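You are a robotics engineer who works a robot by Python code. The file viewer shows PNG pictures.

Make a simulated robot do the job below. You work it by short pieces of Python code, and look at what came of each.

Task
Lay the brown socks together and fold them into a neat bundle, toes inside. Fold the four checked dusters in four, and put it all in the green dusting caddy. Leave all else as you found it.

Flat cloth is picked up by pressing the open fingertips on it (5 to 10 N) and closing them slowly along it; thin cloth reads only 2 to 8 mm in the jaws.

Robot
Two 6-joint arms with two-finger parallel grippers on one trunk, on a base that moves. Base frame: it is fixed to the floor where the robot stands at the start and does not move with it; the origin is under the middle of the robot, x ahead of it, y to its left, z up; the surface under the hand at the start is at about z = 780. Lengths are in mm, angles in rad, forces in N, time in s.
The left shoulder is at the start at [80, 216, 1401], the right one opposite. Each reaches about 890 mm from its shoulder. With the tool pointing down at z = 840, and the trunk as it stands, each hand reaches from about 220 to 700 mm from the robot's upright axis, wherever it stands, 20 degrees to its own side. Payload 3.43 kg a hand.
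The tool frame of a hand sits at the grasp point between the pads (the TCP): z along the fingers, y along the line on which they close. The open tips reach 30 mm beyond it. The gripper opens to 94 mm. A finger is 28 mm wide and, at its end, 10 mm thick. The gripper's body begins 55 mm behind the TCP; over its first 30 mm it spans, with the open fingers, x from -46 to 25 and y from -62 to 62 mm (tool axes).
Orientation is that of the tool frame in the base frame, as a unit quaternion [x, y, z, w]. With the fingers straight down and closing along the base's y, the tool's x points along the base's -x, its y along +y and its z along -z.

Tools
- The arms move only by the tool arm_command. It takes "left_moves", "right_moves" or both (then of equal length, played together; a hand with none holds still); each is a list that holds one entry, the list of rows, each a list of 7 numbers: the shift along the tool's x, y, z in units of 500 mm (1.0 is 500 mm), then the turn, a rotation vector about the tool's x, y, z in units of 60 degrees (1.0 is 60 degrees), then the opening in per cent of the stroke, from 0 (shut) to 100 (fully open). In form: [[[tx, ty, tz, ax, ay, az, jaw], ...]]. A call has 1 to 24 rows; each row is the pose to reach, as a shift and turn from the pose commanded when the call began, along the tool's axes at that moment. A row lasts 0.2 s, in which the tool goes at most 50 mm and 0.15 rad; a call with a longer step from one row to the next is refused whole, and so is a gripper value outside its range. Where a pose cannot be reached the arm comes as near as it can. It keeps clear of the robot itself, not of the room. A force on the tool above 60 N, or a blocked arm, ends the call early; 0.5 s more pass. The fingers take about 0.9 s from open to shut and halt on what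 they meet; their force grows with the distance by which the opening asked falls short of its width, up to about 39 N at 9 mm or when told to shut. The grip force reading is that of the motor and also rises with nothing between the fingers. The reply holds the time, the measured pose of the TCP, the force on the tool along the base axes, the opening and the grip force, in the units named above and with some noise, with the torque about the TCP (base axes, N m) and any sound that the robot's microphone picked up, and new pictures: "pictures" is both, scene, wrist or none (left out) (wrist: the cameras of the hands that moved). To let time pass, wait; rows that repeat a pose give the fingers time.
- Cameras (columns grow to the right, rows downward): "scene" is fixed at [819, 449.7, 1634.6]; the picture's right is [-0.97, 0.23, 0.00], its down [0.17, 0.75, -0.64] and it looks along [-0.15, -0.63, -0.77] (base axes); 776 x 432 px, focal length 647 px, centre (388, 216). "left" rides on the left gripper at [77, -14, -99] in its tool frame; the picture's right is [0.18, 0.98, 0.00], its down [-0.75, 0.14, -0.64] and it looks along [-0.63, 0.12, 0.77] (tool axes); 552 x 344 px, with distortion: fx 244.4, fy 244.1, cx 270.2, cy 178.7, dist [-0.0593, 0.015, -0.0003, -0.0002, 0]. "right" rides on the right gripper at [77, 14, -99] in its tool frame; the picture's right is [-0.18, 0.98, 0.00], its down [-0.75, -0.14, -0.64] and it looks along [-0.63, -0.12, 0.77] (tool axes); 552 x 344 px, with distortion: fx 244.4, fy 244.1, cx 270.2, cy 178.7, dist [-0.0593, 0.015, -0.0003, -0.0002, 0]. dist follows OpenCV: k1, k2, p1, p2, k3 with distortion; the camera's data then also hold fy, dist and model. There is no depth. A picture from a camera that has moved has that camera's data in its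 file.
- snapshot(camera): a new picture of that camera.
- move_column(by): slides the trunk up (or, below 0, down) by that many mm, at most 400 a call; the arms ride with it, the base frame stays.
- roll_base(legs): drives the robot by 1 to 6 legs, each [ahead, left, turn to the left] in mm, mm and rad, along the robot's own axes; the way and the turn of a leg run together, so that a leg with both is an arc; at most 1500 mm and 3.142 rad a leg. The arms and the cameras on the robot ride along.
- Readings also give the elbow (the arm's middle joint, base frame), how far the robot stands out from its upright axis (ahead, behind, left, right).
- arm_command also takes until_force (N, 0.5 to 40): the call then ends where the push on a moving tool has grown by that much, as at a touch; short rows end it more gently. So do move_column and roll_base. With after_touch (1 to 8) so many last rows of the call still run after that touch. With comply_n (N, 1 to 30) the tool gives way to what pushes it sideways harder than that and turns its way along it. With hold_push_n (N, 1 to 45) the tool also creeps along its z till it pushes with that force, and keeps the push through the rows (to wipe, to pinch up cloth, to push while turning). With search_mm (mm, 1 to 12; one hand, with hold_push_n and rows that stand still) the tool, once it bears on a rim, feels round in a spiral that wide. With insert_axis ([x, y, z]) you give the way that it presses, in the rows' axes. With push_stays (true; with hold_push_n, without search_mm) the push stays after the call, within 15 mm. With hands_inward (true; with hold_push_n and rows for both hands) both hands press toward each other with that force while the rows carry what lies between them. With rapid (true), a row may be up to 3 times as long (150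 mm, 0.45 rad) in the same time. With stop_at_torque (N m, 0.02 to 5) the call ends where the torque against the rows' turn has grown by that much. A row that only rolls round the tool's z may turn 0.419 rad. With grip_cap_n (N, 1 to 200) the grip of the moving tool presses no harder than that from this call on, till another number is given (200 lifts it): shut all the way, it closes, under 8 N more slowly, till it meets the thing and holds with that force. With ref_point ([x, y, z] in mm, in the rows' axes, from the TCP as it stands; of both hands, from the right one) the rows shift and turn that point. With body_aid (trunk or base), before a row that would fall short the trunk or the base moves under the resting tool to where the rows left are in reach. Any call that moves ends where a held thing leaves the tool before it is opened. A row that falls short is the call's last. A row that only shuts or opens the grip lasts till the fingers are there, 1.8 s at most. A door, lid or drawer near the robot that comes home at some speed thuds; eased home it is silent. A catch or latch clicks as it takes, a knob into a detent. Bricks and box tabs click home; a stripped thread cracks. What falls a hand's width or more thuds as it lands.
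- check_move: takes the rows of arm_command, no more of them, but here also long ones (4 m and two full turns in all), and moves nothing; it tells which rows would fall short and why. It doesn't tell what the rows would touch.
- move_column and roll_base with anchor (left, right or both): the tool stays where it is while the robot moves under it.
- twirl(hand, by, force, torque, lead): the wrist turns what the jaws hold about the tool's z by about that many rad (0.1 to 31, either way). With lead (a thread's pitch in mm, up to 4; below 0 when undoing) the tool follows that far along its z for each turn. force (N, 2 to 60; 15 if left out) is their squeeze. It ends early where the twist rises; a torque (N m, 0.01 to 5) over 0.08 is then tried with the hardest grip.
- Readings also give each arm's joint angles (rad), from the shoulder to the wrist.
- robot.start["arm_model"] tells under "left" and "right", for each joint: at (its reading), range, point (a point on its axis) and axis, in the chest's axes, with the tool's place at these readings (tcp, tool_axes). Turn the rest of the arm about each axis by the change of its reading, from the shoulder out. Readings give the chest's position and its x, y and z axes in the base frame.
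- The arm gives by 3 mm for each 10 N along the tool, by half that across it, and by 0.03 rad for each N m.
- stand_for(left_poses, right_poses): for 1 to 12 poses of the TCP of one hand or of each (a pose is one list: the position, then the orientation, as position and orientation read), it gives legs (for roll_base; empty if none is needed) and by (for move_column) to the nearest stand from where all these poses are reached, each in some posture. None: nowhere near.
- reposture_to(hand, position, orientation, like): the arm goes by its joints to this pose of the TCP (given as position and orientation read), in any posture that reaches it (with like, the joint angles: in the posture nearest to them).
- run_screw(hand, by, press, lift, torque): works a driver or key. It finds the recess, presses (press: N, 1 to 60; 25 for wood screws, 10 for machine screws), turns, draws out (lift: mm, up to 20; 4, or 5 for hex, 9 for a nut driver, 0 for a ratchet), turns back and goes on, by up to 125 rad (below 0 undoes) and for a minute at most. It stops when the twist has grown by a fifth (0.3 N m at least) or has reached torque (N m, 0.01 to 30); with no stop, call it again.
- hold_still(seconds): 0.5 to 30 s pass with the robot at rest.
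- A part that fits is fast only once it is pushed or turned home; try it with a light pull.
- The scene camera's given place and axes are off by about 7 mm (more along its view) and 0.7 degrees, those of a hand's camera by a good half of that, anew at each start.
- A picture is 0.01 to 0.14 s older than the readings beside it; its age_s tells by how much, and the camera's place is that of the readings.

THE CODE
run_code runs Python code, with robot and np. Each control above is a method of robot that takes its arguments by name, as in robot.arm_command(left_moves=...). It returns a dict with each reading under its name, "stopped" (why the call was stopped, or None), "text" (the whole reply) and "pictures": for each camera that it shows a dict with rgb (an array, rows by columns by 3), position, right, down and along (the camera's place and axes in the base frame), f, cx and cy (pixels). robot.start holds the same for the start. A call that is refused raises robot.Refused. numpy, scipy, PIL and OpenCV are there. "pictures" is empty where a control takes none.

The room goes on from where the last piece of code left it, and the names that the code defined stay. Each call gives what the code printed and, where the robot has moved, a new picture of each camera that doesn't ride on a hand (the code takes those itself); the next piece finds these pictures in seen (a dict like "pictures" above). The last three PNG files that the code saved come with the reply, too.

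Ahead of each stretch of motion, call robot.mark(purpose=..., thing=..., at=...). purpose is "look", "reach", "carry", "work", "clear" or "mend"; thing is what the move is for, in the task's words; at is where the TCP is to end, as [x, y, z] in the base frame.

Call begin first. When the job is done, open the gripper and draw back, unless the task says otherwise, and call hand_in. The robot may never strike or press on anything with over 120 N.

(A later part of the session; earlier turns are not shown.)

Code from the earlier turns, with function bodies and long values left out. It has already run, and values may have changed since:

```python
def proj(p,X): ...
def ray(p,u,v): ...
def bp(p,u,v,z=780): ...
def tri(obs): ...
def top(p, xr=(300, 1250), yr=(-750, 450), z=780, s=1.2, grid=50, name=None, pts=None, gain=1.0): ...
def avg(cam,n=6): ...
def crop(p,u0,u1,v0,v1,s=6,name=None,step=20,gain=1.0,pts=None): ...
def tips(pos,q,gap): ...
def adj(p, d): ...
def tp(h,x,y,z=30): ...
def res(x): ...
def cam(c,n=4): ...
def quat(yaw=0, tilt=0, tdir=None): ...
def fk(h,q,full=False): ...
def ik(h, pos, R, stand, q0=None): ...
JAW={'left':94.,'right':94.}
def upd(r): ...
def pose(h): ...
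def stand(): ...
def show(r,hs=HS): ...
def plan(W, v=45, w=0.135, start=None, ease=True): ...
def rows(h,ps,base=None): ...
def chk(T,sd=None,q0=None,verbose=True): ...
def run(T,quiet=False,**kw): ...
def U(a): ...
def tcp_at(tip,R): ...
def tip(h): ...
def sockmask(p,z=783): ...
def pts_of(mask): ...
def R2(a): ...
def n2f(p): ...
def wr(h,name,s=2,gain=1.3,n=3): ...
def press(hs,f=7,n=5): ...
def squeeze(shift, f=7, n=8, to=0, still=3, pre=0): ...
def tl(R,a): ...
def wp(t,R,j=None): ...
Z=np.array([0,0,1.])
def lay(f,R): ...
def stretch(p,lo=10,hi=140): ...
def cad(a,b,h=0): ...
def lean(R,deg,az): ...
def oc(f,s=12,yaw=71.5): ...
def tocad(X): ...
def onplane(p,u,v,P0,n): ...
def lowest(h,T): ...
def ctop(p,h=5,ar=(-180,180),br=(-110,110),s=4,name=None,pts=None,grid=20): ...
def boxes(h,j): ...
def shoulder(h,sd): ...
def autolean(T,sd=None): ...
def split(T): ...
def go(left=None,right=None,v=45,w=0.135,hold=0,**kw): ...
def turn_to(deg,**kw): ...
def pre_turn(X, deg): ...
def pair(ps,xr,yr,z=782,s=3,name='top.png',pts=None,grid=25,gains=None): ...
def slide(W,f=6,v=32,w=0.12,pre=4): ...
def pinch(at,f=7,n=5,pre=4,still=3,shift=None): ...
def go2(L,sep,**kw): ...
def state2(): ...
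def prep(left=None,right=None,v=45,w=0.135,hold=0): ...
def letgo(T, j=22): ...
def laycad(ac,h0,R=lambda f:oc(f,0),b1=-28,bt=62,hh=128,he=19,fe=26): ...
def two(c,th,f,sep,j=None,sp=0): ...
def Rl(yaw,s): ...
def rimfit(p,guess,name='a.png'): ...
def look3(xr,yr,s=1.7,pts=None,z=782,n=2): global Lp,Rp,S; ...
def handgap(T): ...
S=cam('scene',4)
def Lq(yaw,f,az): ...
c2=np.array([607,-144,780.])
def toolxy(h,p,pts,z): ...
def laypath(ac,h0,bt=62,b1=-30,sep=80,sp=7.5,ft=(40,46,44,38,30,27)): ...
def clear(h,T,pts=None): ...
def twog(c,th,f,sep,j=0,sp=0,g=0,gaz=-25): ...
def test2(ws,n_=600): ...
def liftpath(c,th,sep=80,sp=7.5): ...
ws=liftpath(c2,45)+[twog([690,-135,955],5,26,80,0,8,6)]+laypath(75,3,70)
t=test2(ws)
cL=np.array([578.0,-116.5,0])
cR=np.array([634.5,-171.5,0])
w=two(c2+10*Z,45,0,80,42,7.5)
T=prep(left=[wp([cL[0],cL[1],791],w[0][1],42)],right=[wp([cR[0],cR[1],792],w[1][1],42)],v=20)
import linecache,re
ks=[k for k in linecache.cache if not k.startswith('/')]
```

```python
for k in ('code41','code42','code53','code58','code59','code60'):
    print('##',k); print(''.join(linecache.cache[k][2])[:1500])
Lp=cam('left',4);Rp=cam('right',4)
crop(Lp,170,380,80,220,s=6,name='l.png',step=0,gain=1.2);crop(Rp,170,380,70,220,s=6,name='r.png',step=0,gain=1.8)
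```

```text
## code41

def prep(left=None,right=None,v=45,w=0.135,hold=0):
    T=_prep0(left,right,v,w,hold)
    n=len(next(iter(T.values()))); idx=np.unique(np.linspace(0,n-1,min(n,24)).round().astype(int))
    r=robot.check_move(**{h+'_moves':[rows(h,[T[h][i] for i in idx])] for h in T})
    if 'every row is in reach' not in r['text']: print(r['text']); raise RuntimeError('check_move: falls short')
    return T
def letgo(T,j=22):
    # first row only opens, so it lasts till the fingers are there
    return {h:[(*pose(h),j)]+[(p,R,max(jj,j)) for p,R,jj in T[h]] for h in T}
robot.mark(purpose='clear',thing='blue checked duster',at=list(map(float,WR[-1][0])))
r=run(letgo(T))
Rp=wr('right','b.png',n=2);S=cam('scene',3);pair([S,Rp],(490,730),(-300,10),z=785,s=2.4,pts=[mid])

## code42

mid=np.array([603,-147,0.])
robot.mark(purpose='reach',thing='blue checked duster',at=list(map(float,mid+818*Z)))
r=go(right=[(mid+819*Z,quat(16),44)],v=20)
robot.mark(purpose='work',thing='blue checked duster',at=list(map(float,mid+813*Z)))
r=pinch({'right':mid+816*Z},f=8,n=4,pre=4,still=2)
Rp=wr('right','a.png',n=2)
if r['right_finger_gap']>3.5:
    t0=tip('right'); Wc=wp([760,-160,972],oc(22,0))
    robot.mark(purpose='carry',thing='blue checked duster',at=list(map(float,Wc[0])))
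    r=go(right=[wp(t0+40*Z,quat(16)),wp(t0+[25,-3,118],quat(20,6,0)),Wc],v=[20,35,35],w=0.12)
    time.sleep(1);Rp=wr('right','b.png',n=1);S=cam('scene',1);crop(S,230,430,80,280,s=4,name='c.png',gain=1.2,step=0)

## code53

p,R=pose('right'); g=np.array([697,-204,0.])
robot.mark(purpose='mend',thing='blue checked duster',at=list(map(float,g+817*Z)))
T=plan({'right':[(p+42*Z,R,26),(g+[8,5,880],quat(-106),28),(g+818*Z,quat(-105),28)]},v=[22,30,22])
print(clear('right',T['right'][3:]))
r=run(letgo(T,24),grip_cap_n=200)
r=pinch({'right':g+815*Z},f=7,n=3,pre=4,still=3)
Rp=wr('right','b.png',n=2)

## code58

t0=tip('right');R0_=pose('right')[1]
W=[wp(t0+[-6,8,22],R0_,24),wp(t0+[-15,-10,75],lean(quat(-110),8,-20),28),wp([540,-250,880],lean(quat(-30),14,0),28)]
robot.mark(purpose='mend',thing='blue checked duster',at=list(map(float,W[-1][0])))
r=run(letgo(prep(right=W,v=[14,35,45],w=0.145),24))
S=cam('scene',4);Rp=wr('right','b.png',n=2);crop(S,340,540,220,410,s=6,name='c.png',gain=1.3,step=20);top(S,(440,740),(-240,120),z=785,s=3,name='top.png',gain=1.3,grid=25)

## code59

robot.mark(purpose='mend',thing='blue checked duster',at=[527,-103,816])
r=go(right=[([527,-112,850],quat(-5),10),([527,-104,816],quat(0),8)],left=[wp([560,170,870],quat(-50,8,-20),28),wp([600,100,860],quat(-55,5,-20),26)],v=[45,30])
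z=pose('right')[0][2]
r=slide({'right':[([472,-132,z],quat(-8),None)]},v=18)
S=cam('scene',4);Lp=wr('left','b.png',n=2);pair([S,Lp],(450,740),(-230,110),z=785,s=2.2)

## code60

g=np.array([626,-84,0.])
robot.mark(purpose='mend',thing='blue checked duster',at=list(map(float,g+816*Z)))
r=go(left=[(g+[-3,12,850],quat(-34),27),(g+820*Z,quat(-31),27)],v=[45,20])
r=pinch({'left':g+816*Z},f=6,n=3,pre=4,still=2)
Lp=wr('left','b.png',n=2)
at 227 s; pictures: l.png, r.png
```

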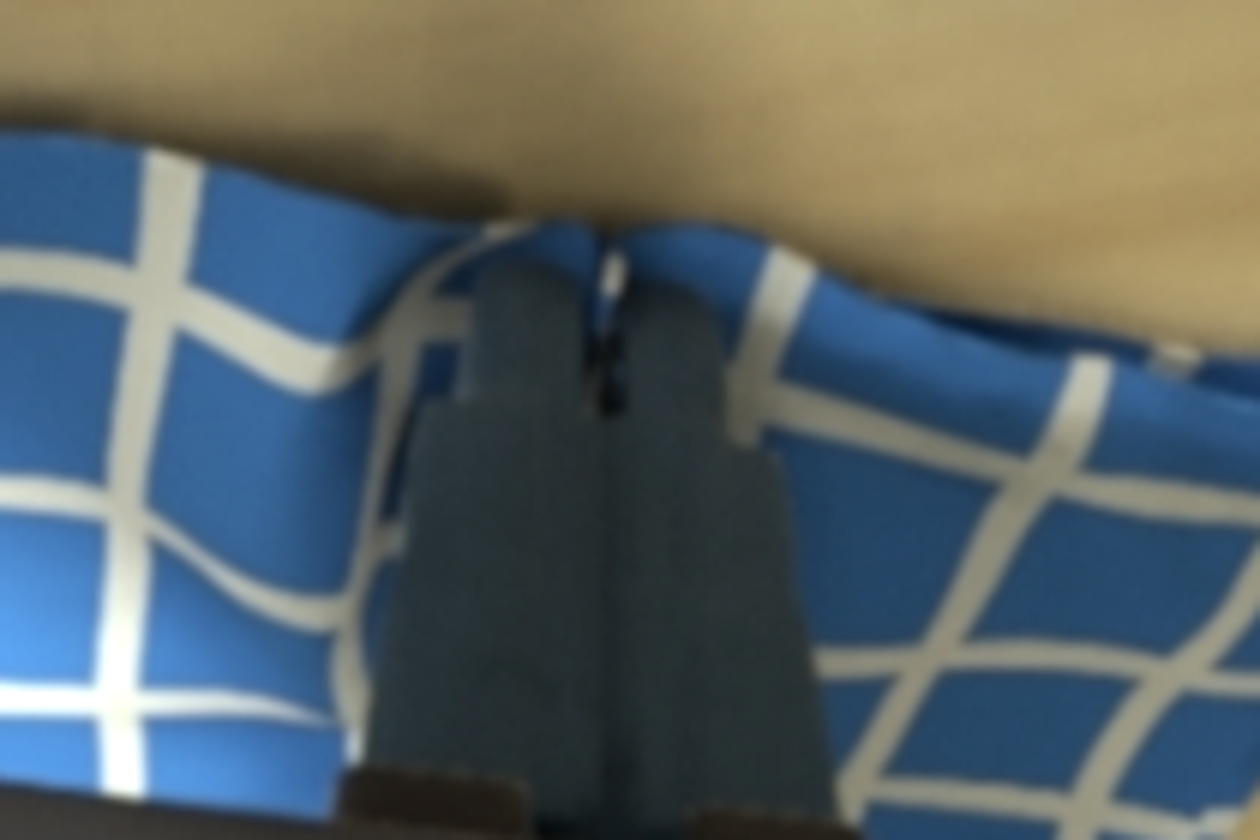

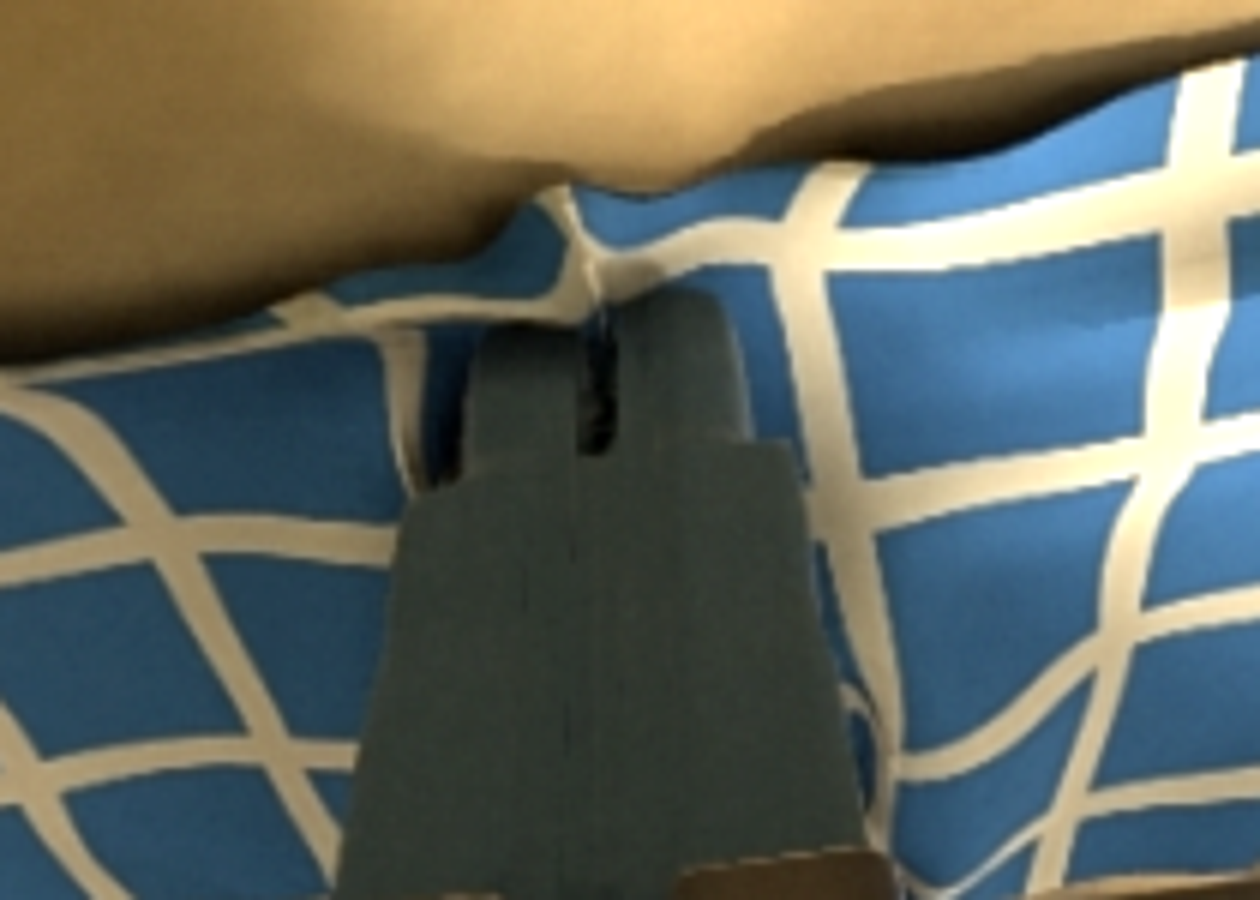

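```python
look3((460,760),(-300,10),s=2.0,pts=[(489,-203),(645,-19),(730,-95),(565,-275)])
crop(S,330,500,170,340,s=6,name='s.png',step=0,gain=1.3)
```

```text
at 227 s; pictures: top.png, s.png
```

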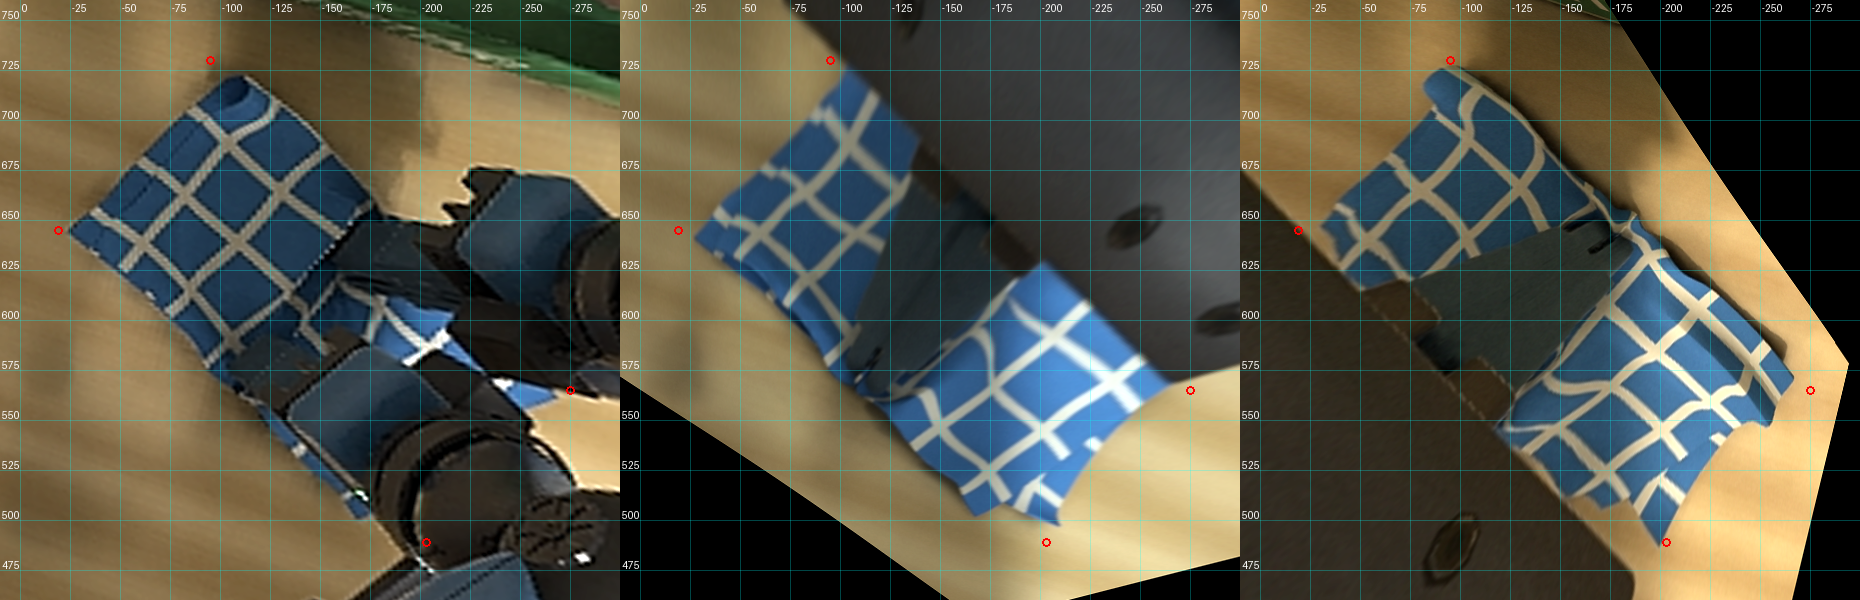

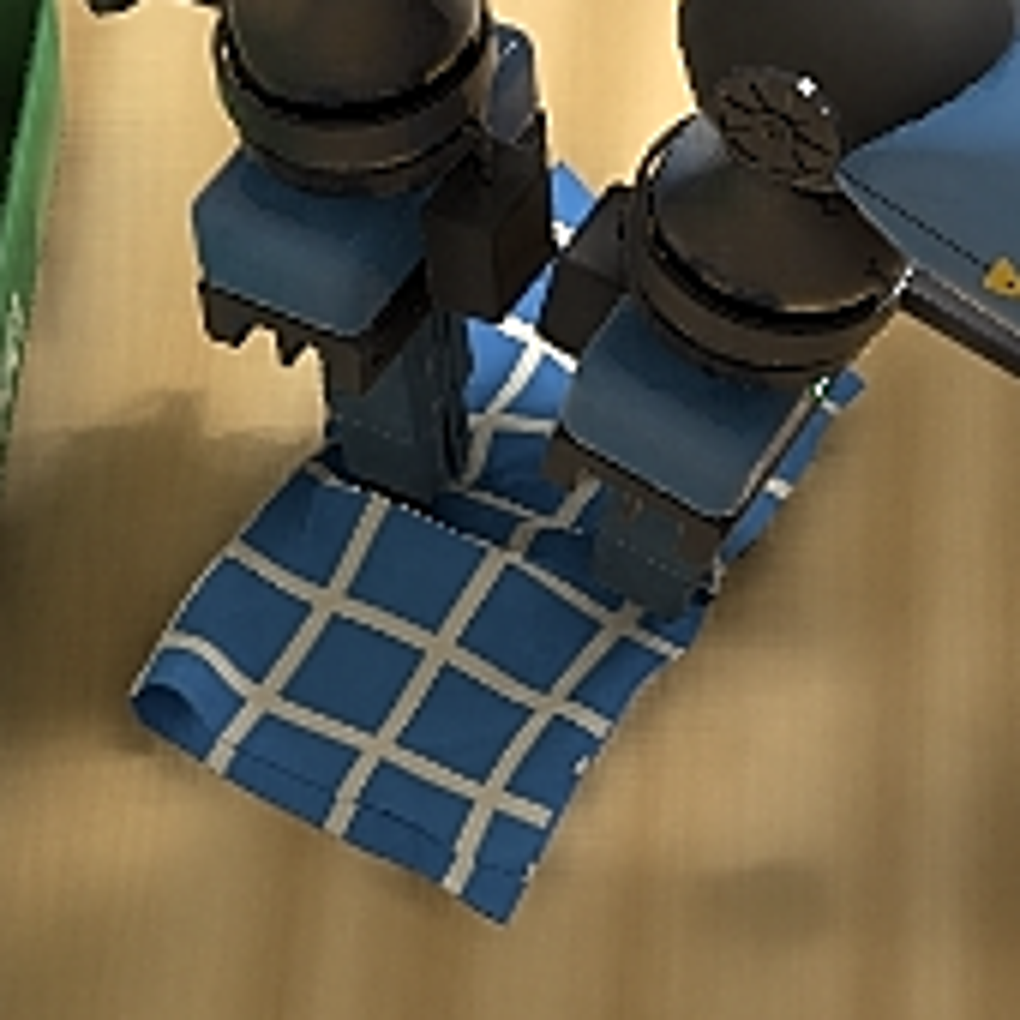

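```python
robot.mark(purpose='mend',thing='blue checked duster',at=[607,-144,814])
r=squeeze({'left':np.zeros(3),'right':np.zeros(3)},f=5,n=6,to=45,still=2,pre=0)
look3((460,760),(-300,10),s=2.0,pts=[(489,-203),(645,-19),(730,-95),(565,-275)])
Lp=wr('left','l.png');Rp=wr('right','r.png')
```

```text
t 233.7 stopped: None chest [  82.2   39.5  -12.1 1285.3]
  left [575.4, -115.5, 813.7] F [0.5, -1.6, 4.6] gap 44.5 gf 0.0 q [-0.546, 0.37, 0.0, 1.491, 0.002, -1.726, -0.026] el [327.0, 120.0, 961.0]
  right [636.5, -174.2, 813.3] F [-1.3, -1.7, 6.3] gap 44.5 gf 0.1 q [-0.202, 0.548, 0.0, 1.206, 0.091, -1.843, -2.339] el [337.0, -190.0, 995.0]
  | left joints allow a turn about the tool's z of: [2.967, -2.618] | right joints allow a turn about the tool's z of: [2.443, -0.524]
at 234 s; pictures: scene, top.png, l.png, r.png
```

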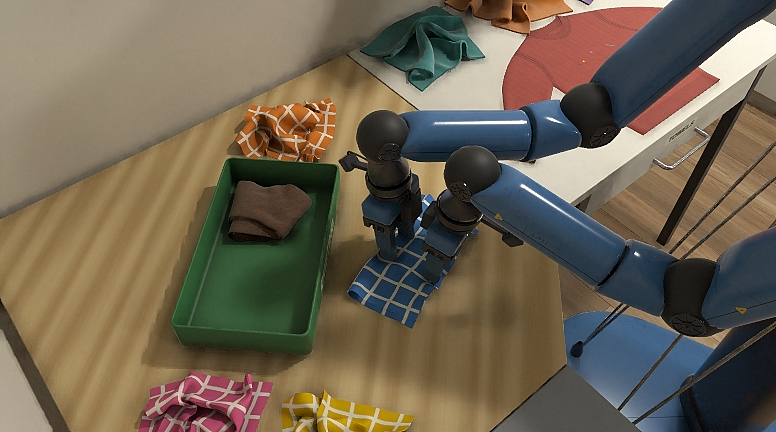

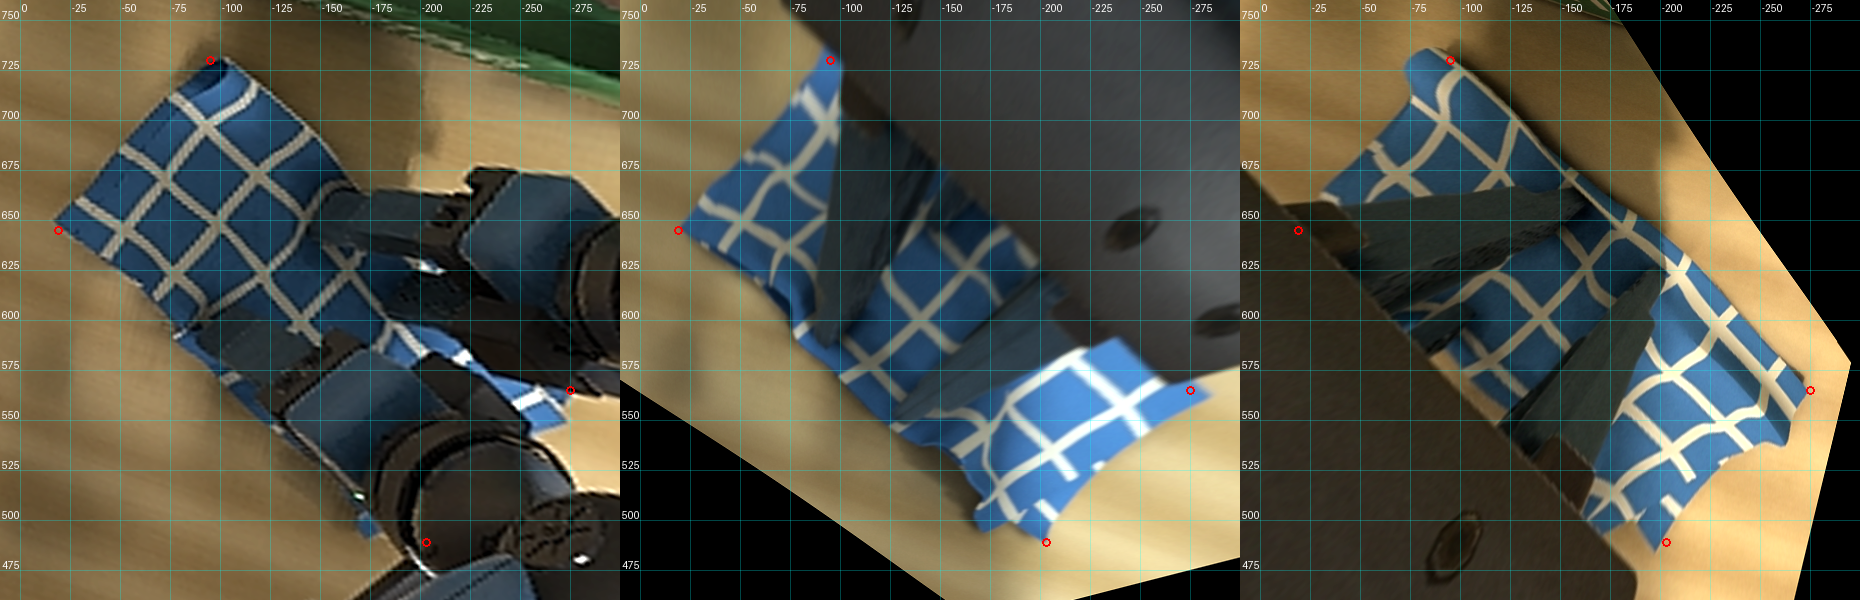

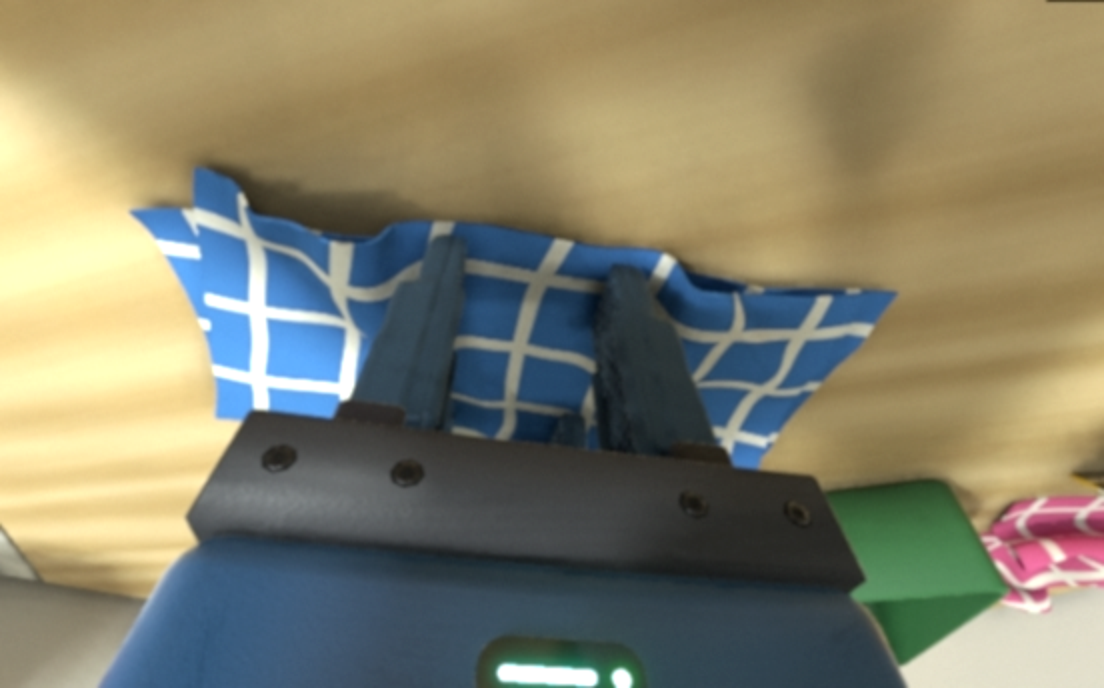

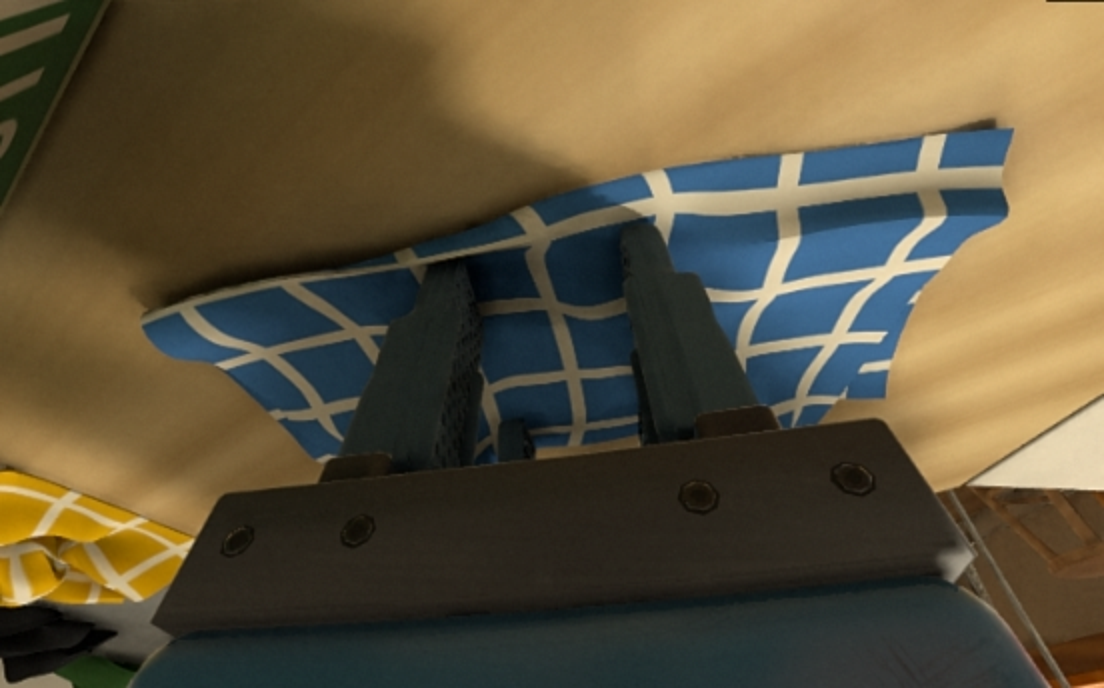

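```python
robot.mark(purpose='mend',thing='blue checked duster',at=[649,-178,813])
c2=np.array([613,-143.5,780.]); th2=46
wa=two(c2+22*Z,th2,0,92,50,5); wb=two(c2+20*Z,th2,0,100,50,2.0); wc=two(c2+9*Z,th2,0,100,50,2.0)
T=prep(left=[wa[0],wb[0],wb[0]],right=[wa[1],wb[1],wc[1]],v=16)
print(handgap(T)); assert handgap(T)[0]>4
r=run(T)
Lp=wr('left','l.png');Rp=wr('right','r.png')
```

```text
left 4 rows; worst ik 0.0 at 0 last 0.0 min elbow z 963 max dq 0.06 end q [-0.53  0.43  0.    1.46  0.   -1.85 -0.02]
right 4 rows; worst ik 0.0 at 0 last 0.0 min elbow z 996 max dq 0.05 end q [-0.22  0.55  0.    1.22  0.03 -1.8  -2.36]
   left rim (140.5, 'back', 2) low (855.8, 'carr', 0)
   right rim (45.8, 'cam', 0) low (855.7, 'carr', 0)
(8.9, 'back', 0)
t 235.1 stopped: None chest [  83.6   39.4  -12.1 1285.2]
  left [577.1, -107.3, 826.5] F [-0.2, -0.2, 0.0] gap 49.3 gf 0.1 q [-0.534, 0.421, 0.0, 1.461, 0.0, -1.845, -0.024] el [340.0, 110.0, 970.0]
  right [650.0, -179.2, 816.5] F [-1.6, 0.4, 0.5] gap 49.6 gf 0.0 q [-0.216, 0.546, 0.0, 1.223, 0.03, -1.796, -2.361] el [337.0, -187.0, 995.0]
  | left joints allow a turn about the tool's z of: [2.793, -1.222] | right joints allow a turn about the tool's z of: [5.236, -0.524]
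at 235 s; pictures: scene, l.png, r.png
```

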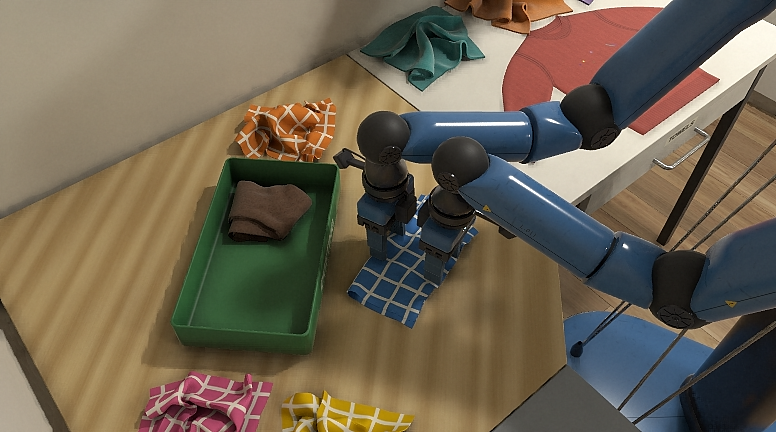

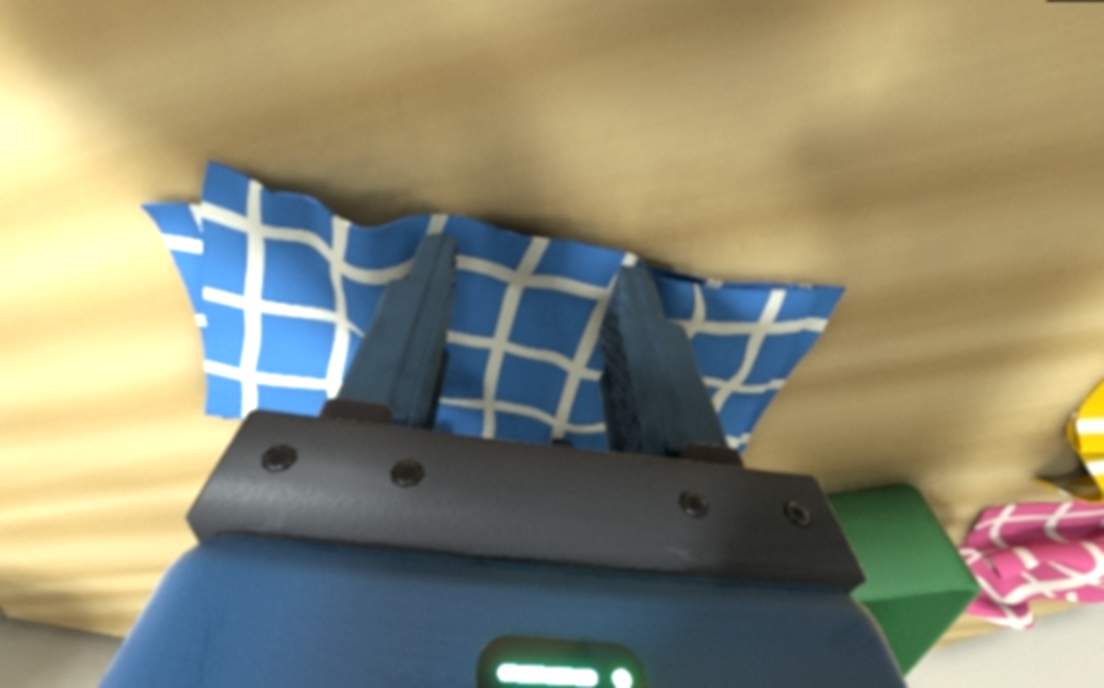

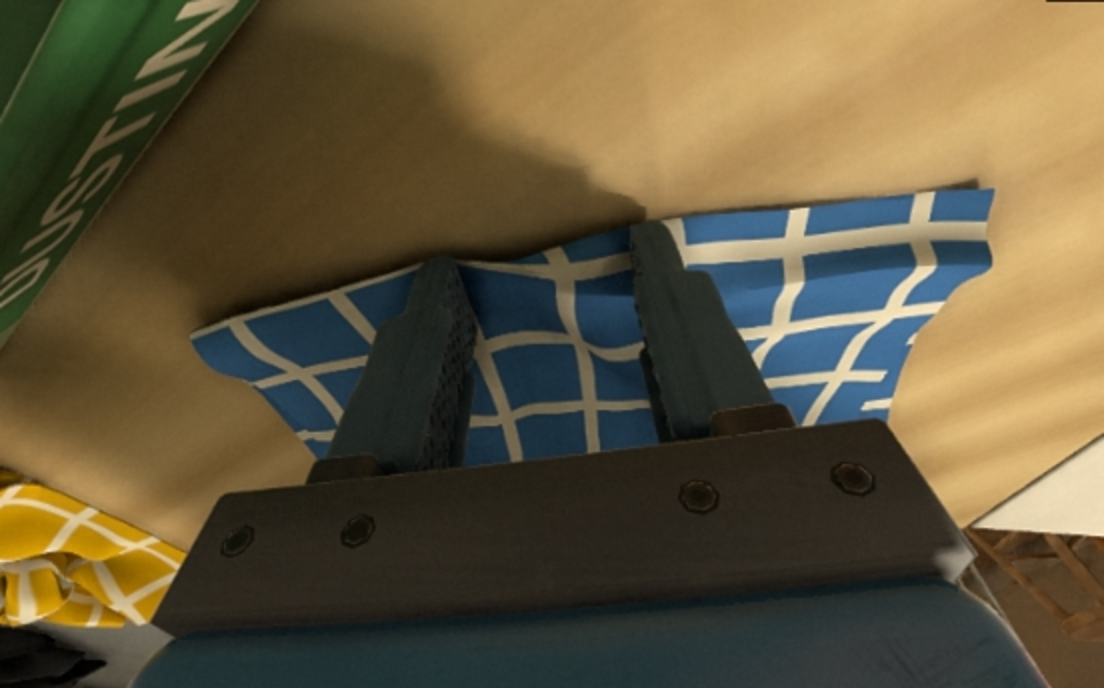

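```python
robot.mark(purpose='work',thing='blue checked duster',at=[647,-181,813])
r=pinch({'right':[647.3,-181,816]},f=9,n=7,pre=3,still=3)
look3((460,760),(-300,10),s=2.0,pts=[(489,-203),(645,-19),(730,-95),(565,-275)])
Lp=wr('left','l.png');Rp=wr('right','r.png')
```

```text
t 243.6 stopped: None chest [  82.5   39.7  -12.1 1285.2]
  right [648.1, -180.2, 811.9] F [-2.3, 0.2, 7.6] gap 8.5 gf 5.9 q [-0.215, 0.541, 0.0, 1.218, 0.03, -1.782, -2.363] el [335.0, -187.0, 994.0]
  | right joints allow a turn about the tool's z of: [5.236, -0.524]
at 244 s; pictures: scene, top.png, l.png, r.png
```

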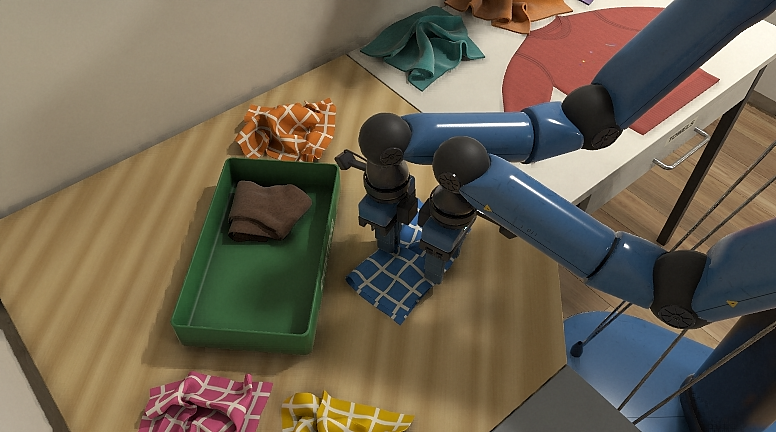

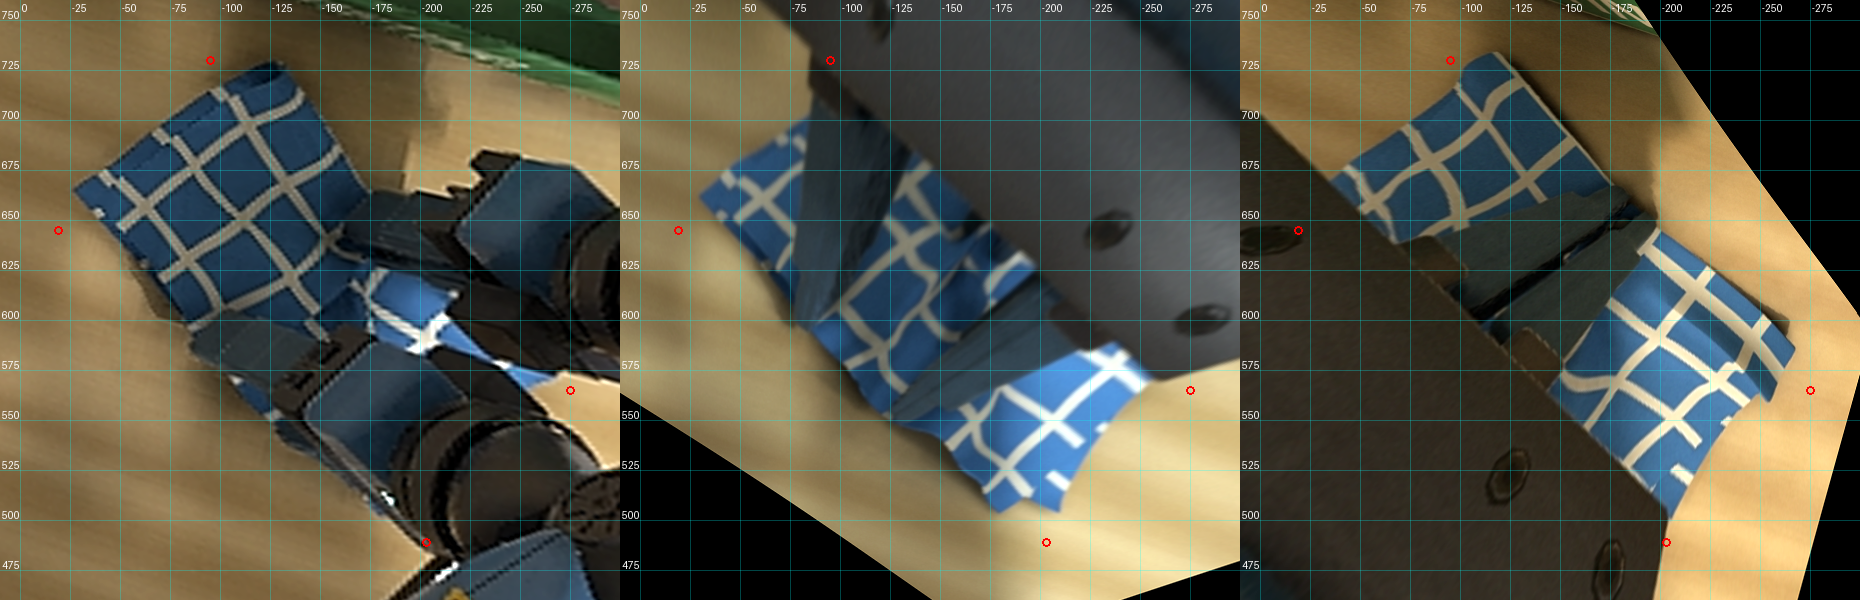

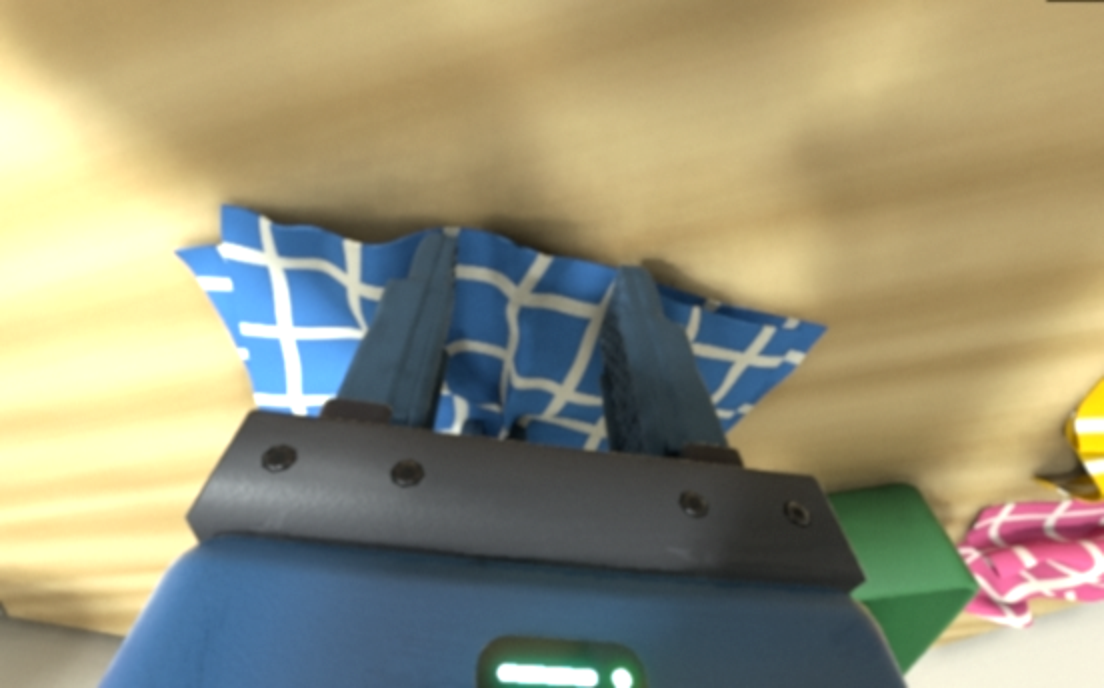

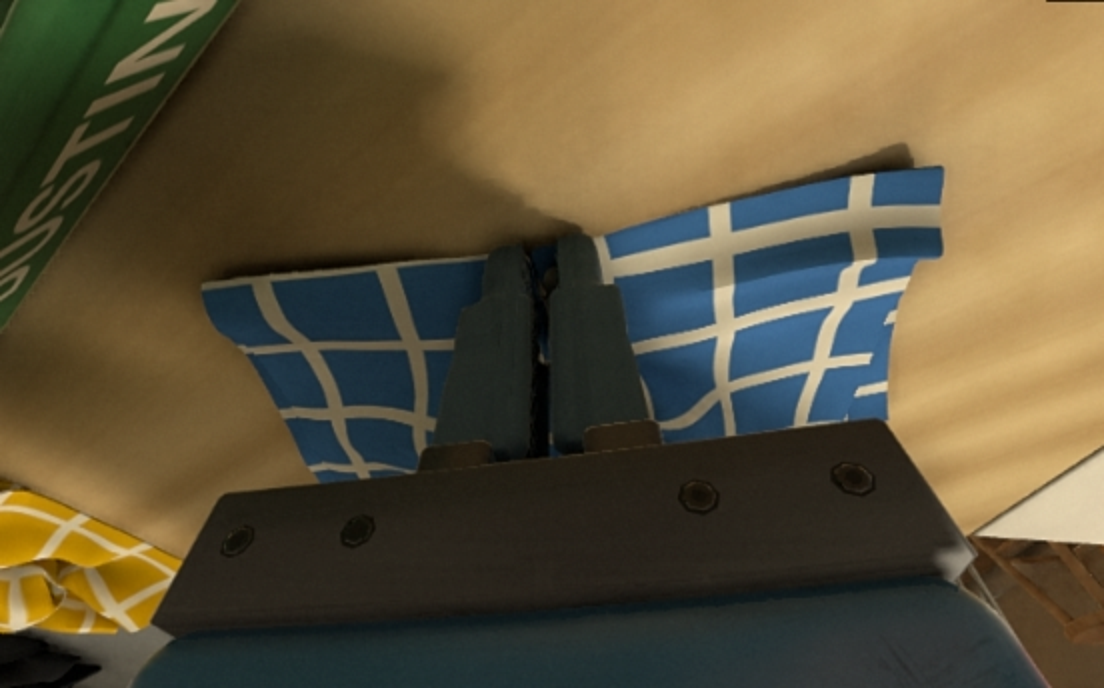

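```python
for o in toolxy('left',Lp,[(543,256),(522,299),(510,350)],787): print('L',o)
tr=tip('right'); print(tr)
tl=np.array([582.5,-115.5,788.])
RRq=lean(quat(136),9,136); RLq=lean(quat(-44),0.5,-44)
robot.mark(purpose='work',thing='blue checked duster',at=[582,-115,814])
T=prep(left=[wp([580,-112,800],RLq,52),wp(tl+2*Z,RLq,52)],right=[wp(tr+8*Z,lean(quat(136),6,136),0),wp(tr+14*Z,RRq,0)],v=14)
print(handgap(T)); assert handgap(T)[0]>4
r=run(T)
Lp=wr('left','l.png');Rp=wr('right','r.png')
```

```text
L (array([ 574.3, -102.2,  787. ]), array([ 6.5,  2. , 39.7]))
L (array([ 584.6, -117.8,  787. ]), array([-11.7,  -2. ,  40.4]))
L (array([ 601.6, -135.4,  787. ]), array([-36.1,  -2.8,  41.3]))
[ 647.39 -179.4   781.92]
left 3 rows; worst ik 0.0 at 2 last 0.0 min elbow z 975 max dq 0.05 end q [-0.54  0.47  0.    1.37  0.   -1.83 -0.02]
right 3 rows; worst ik 0.0 at 0 last 0.0 min elbow z 1000 max dq 0.05 end q [-0.18  0.62  0.    1.13  0.11 -1.86 -2.38]
   left rim (128.5, 'back', 2) low (857.8, 'carr', 2)
   right rim (44.7, 'body', 2) low (853.7, 'carr', 0)
(13.4, 'back', 1)
t 244.9 stopped: None chest [  83.7   39.2  -12.1 1285.2]
  left [582.7, -115.6, 819.8] F [-0.2, -0.1, 0.0] gap 52.4 gf 0.0 q [-0.538, 0.464, 0.0, 1.37, 0.002, -1.829, -0.021] el [350.0, 101.0, 978.0]
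  right [649.6, -183.0, 820.6] F [0.4, -1.0, 0.1] gap 2.7 gf 25.5 q [-0.178, 0.609, 0.0, 1.122, 0.113, -1.85, -2.381] el [354.0, -196.0, 1009.0]
  | left joints allow a turn about the tool's z of: [2.967, -2.967] | right joints allow a turn about the tool's z of: [2.443, -0.524]
at 245 s; pictures: scene, l.png, r.png
```

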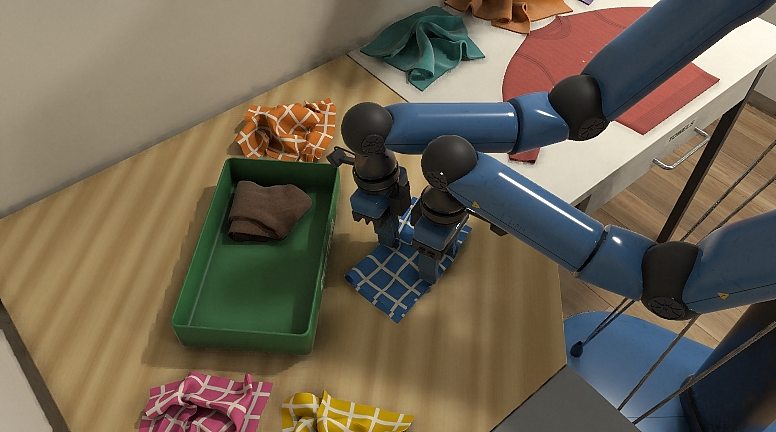

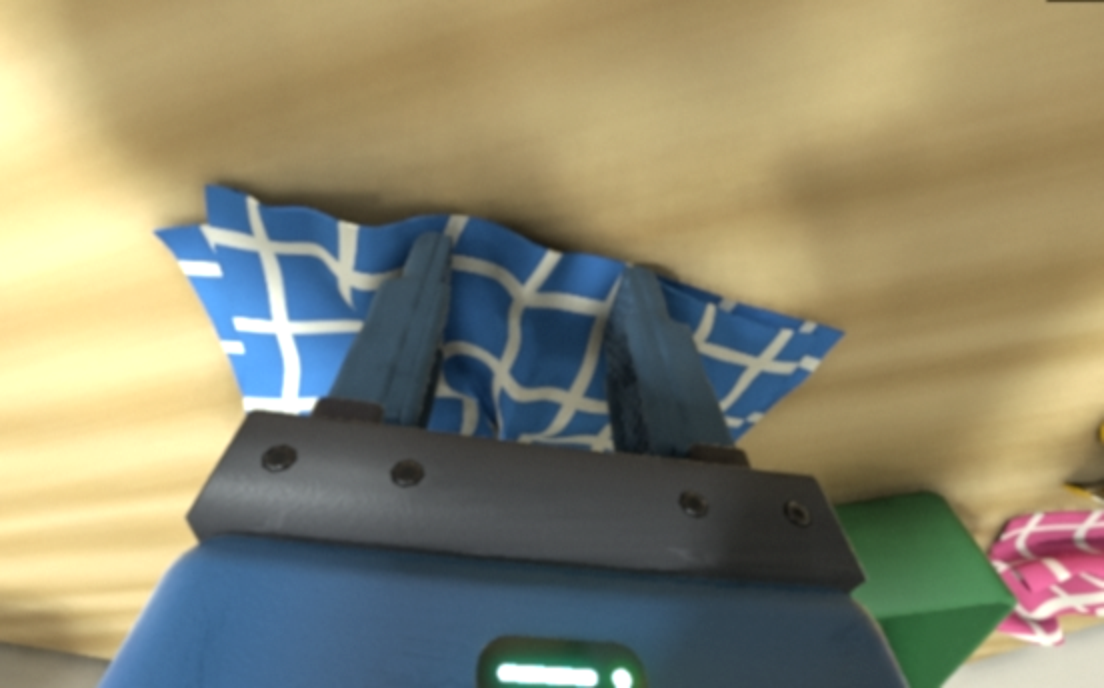

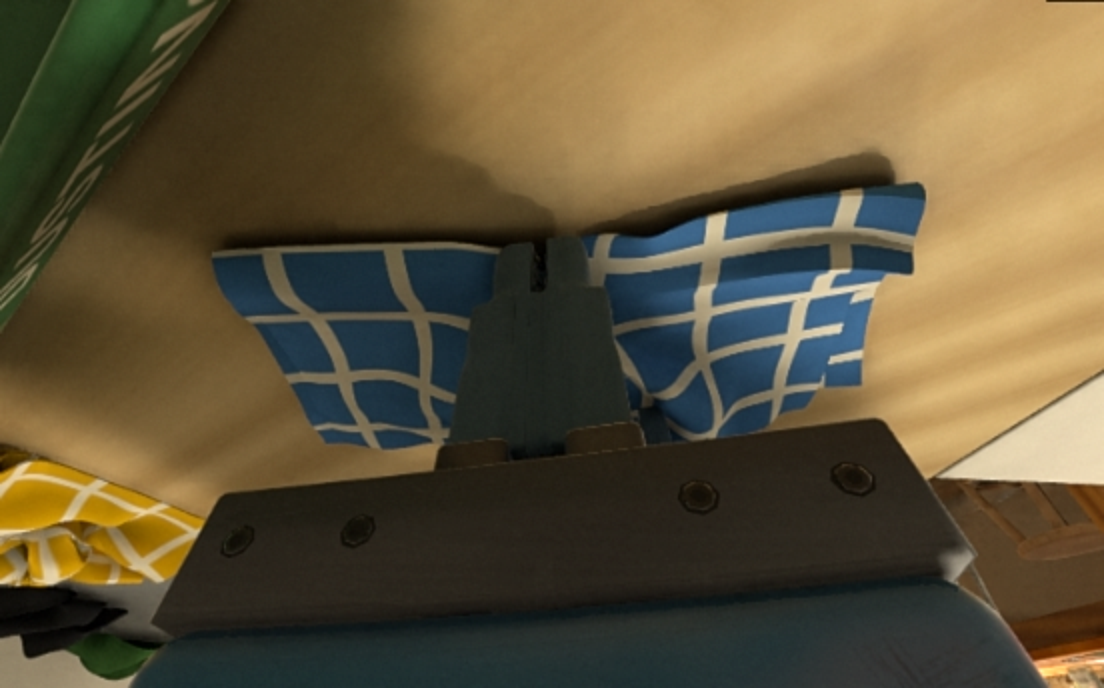

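```python
robot.mark(purpose='work',thing='blue checked duster',at=[584,-117,813])
L_before=cam('left',3); S_before=cam('scene',3)
p,R=pose('left'); X=np.array([584,-117,815.])
ps=[(X,R,52)]*4+[(X,R,j) for j in (46,40,34,28,28)]
r=upd(robot.arm_command(left_moves=[rows('left',ps)],hold_push_n=10)); JAW['left']=28; show(r,['left'])
Lp=wr('left','l.png'); S=cam('scene',3)
pair([L_before,Lp,S_before,S],(480,740),(-260,-10),z=782,s=1.9)
```

```text
t 247.8 stopped: None chest [  82.4   39.6  -12.1 1285.2]
  left [585.0, -118.1, 812.4] F [0.0, -0.3, 10.0] gap 27.9 gf 0.0 q [-0.536, 0.475, 0.0, 1.33, 0.003, -1.798, -0.021] el [352.0, 99.0, 980.0]
  | left joints allow a turn about the tool's z of: [2.967, -2.967]
at 248 s; pictures: scene, l.png, top.png
```

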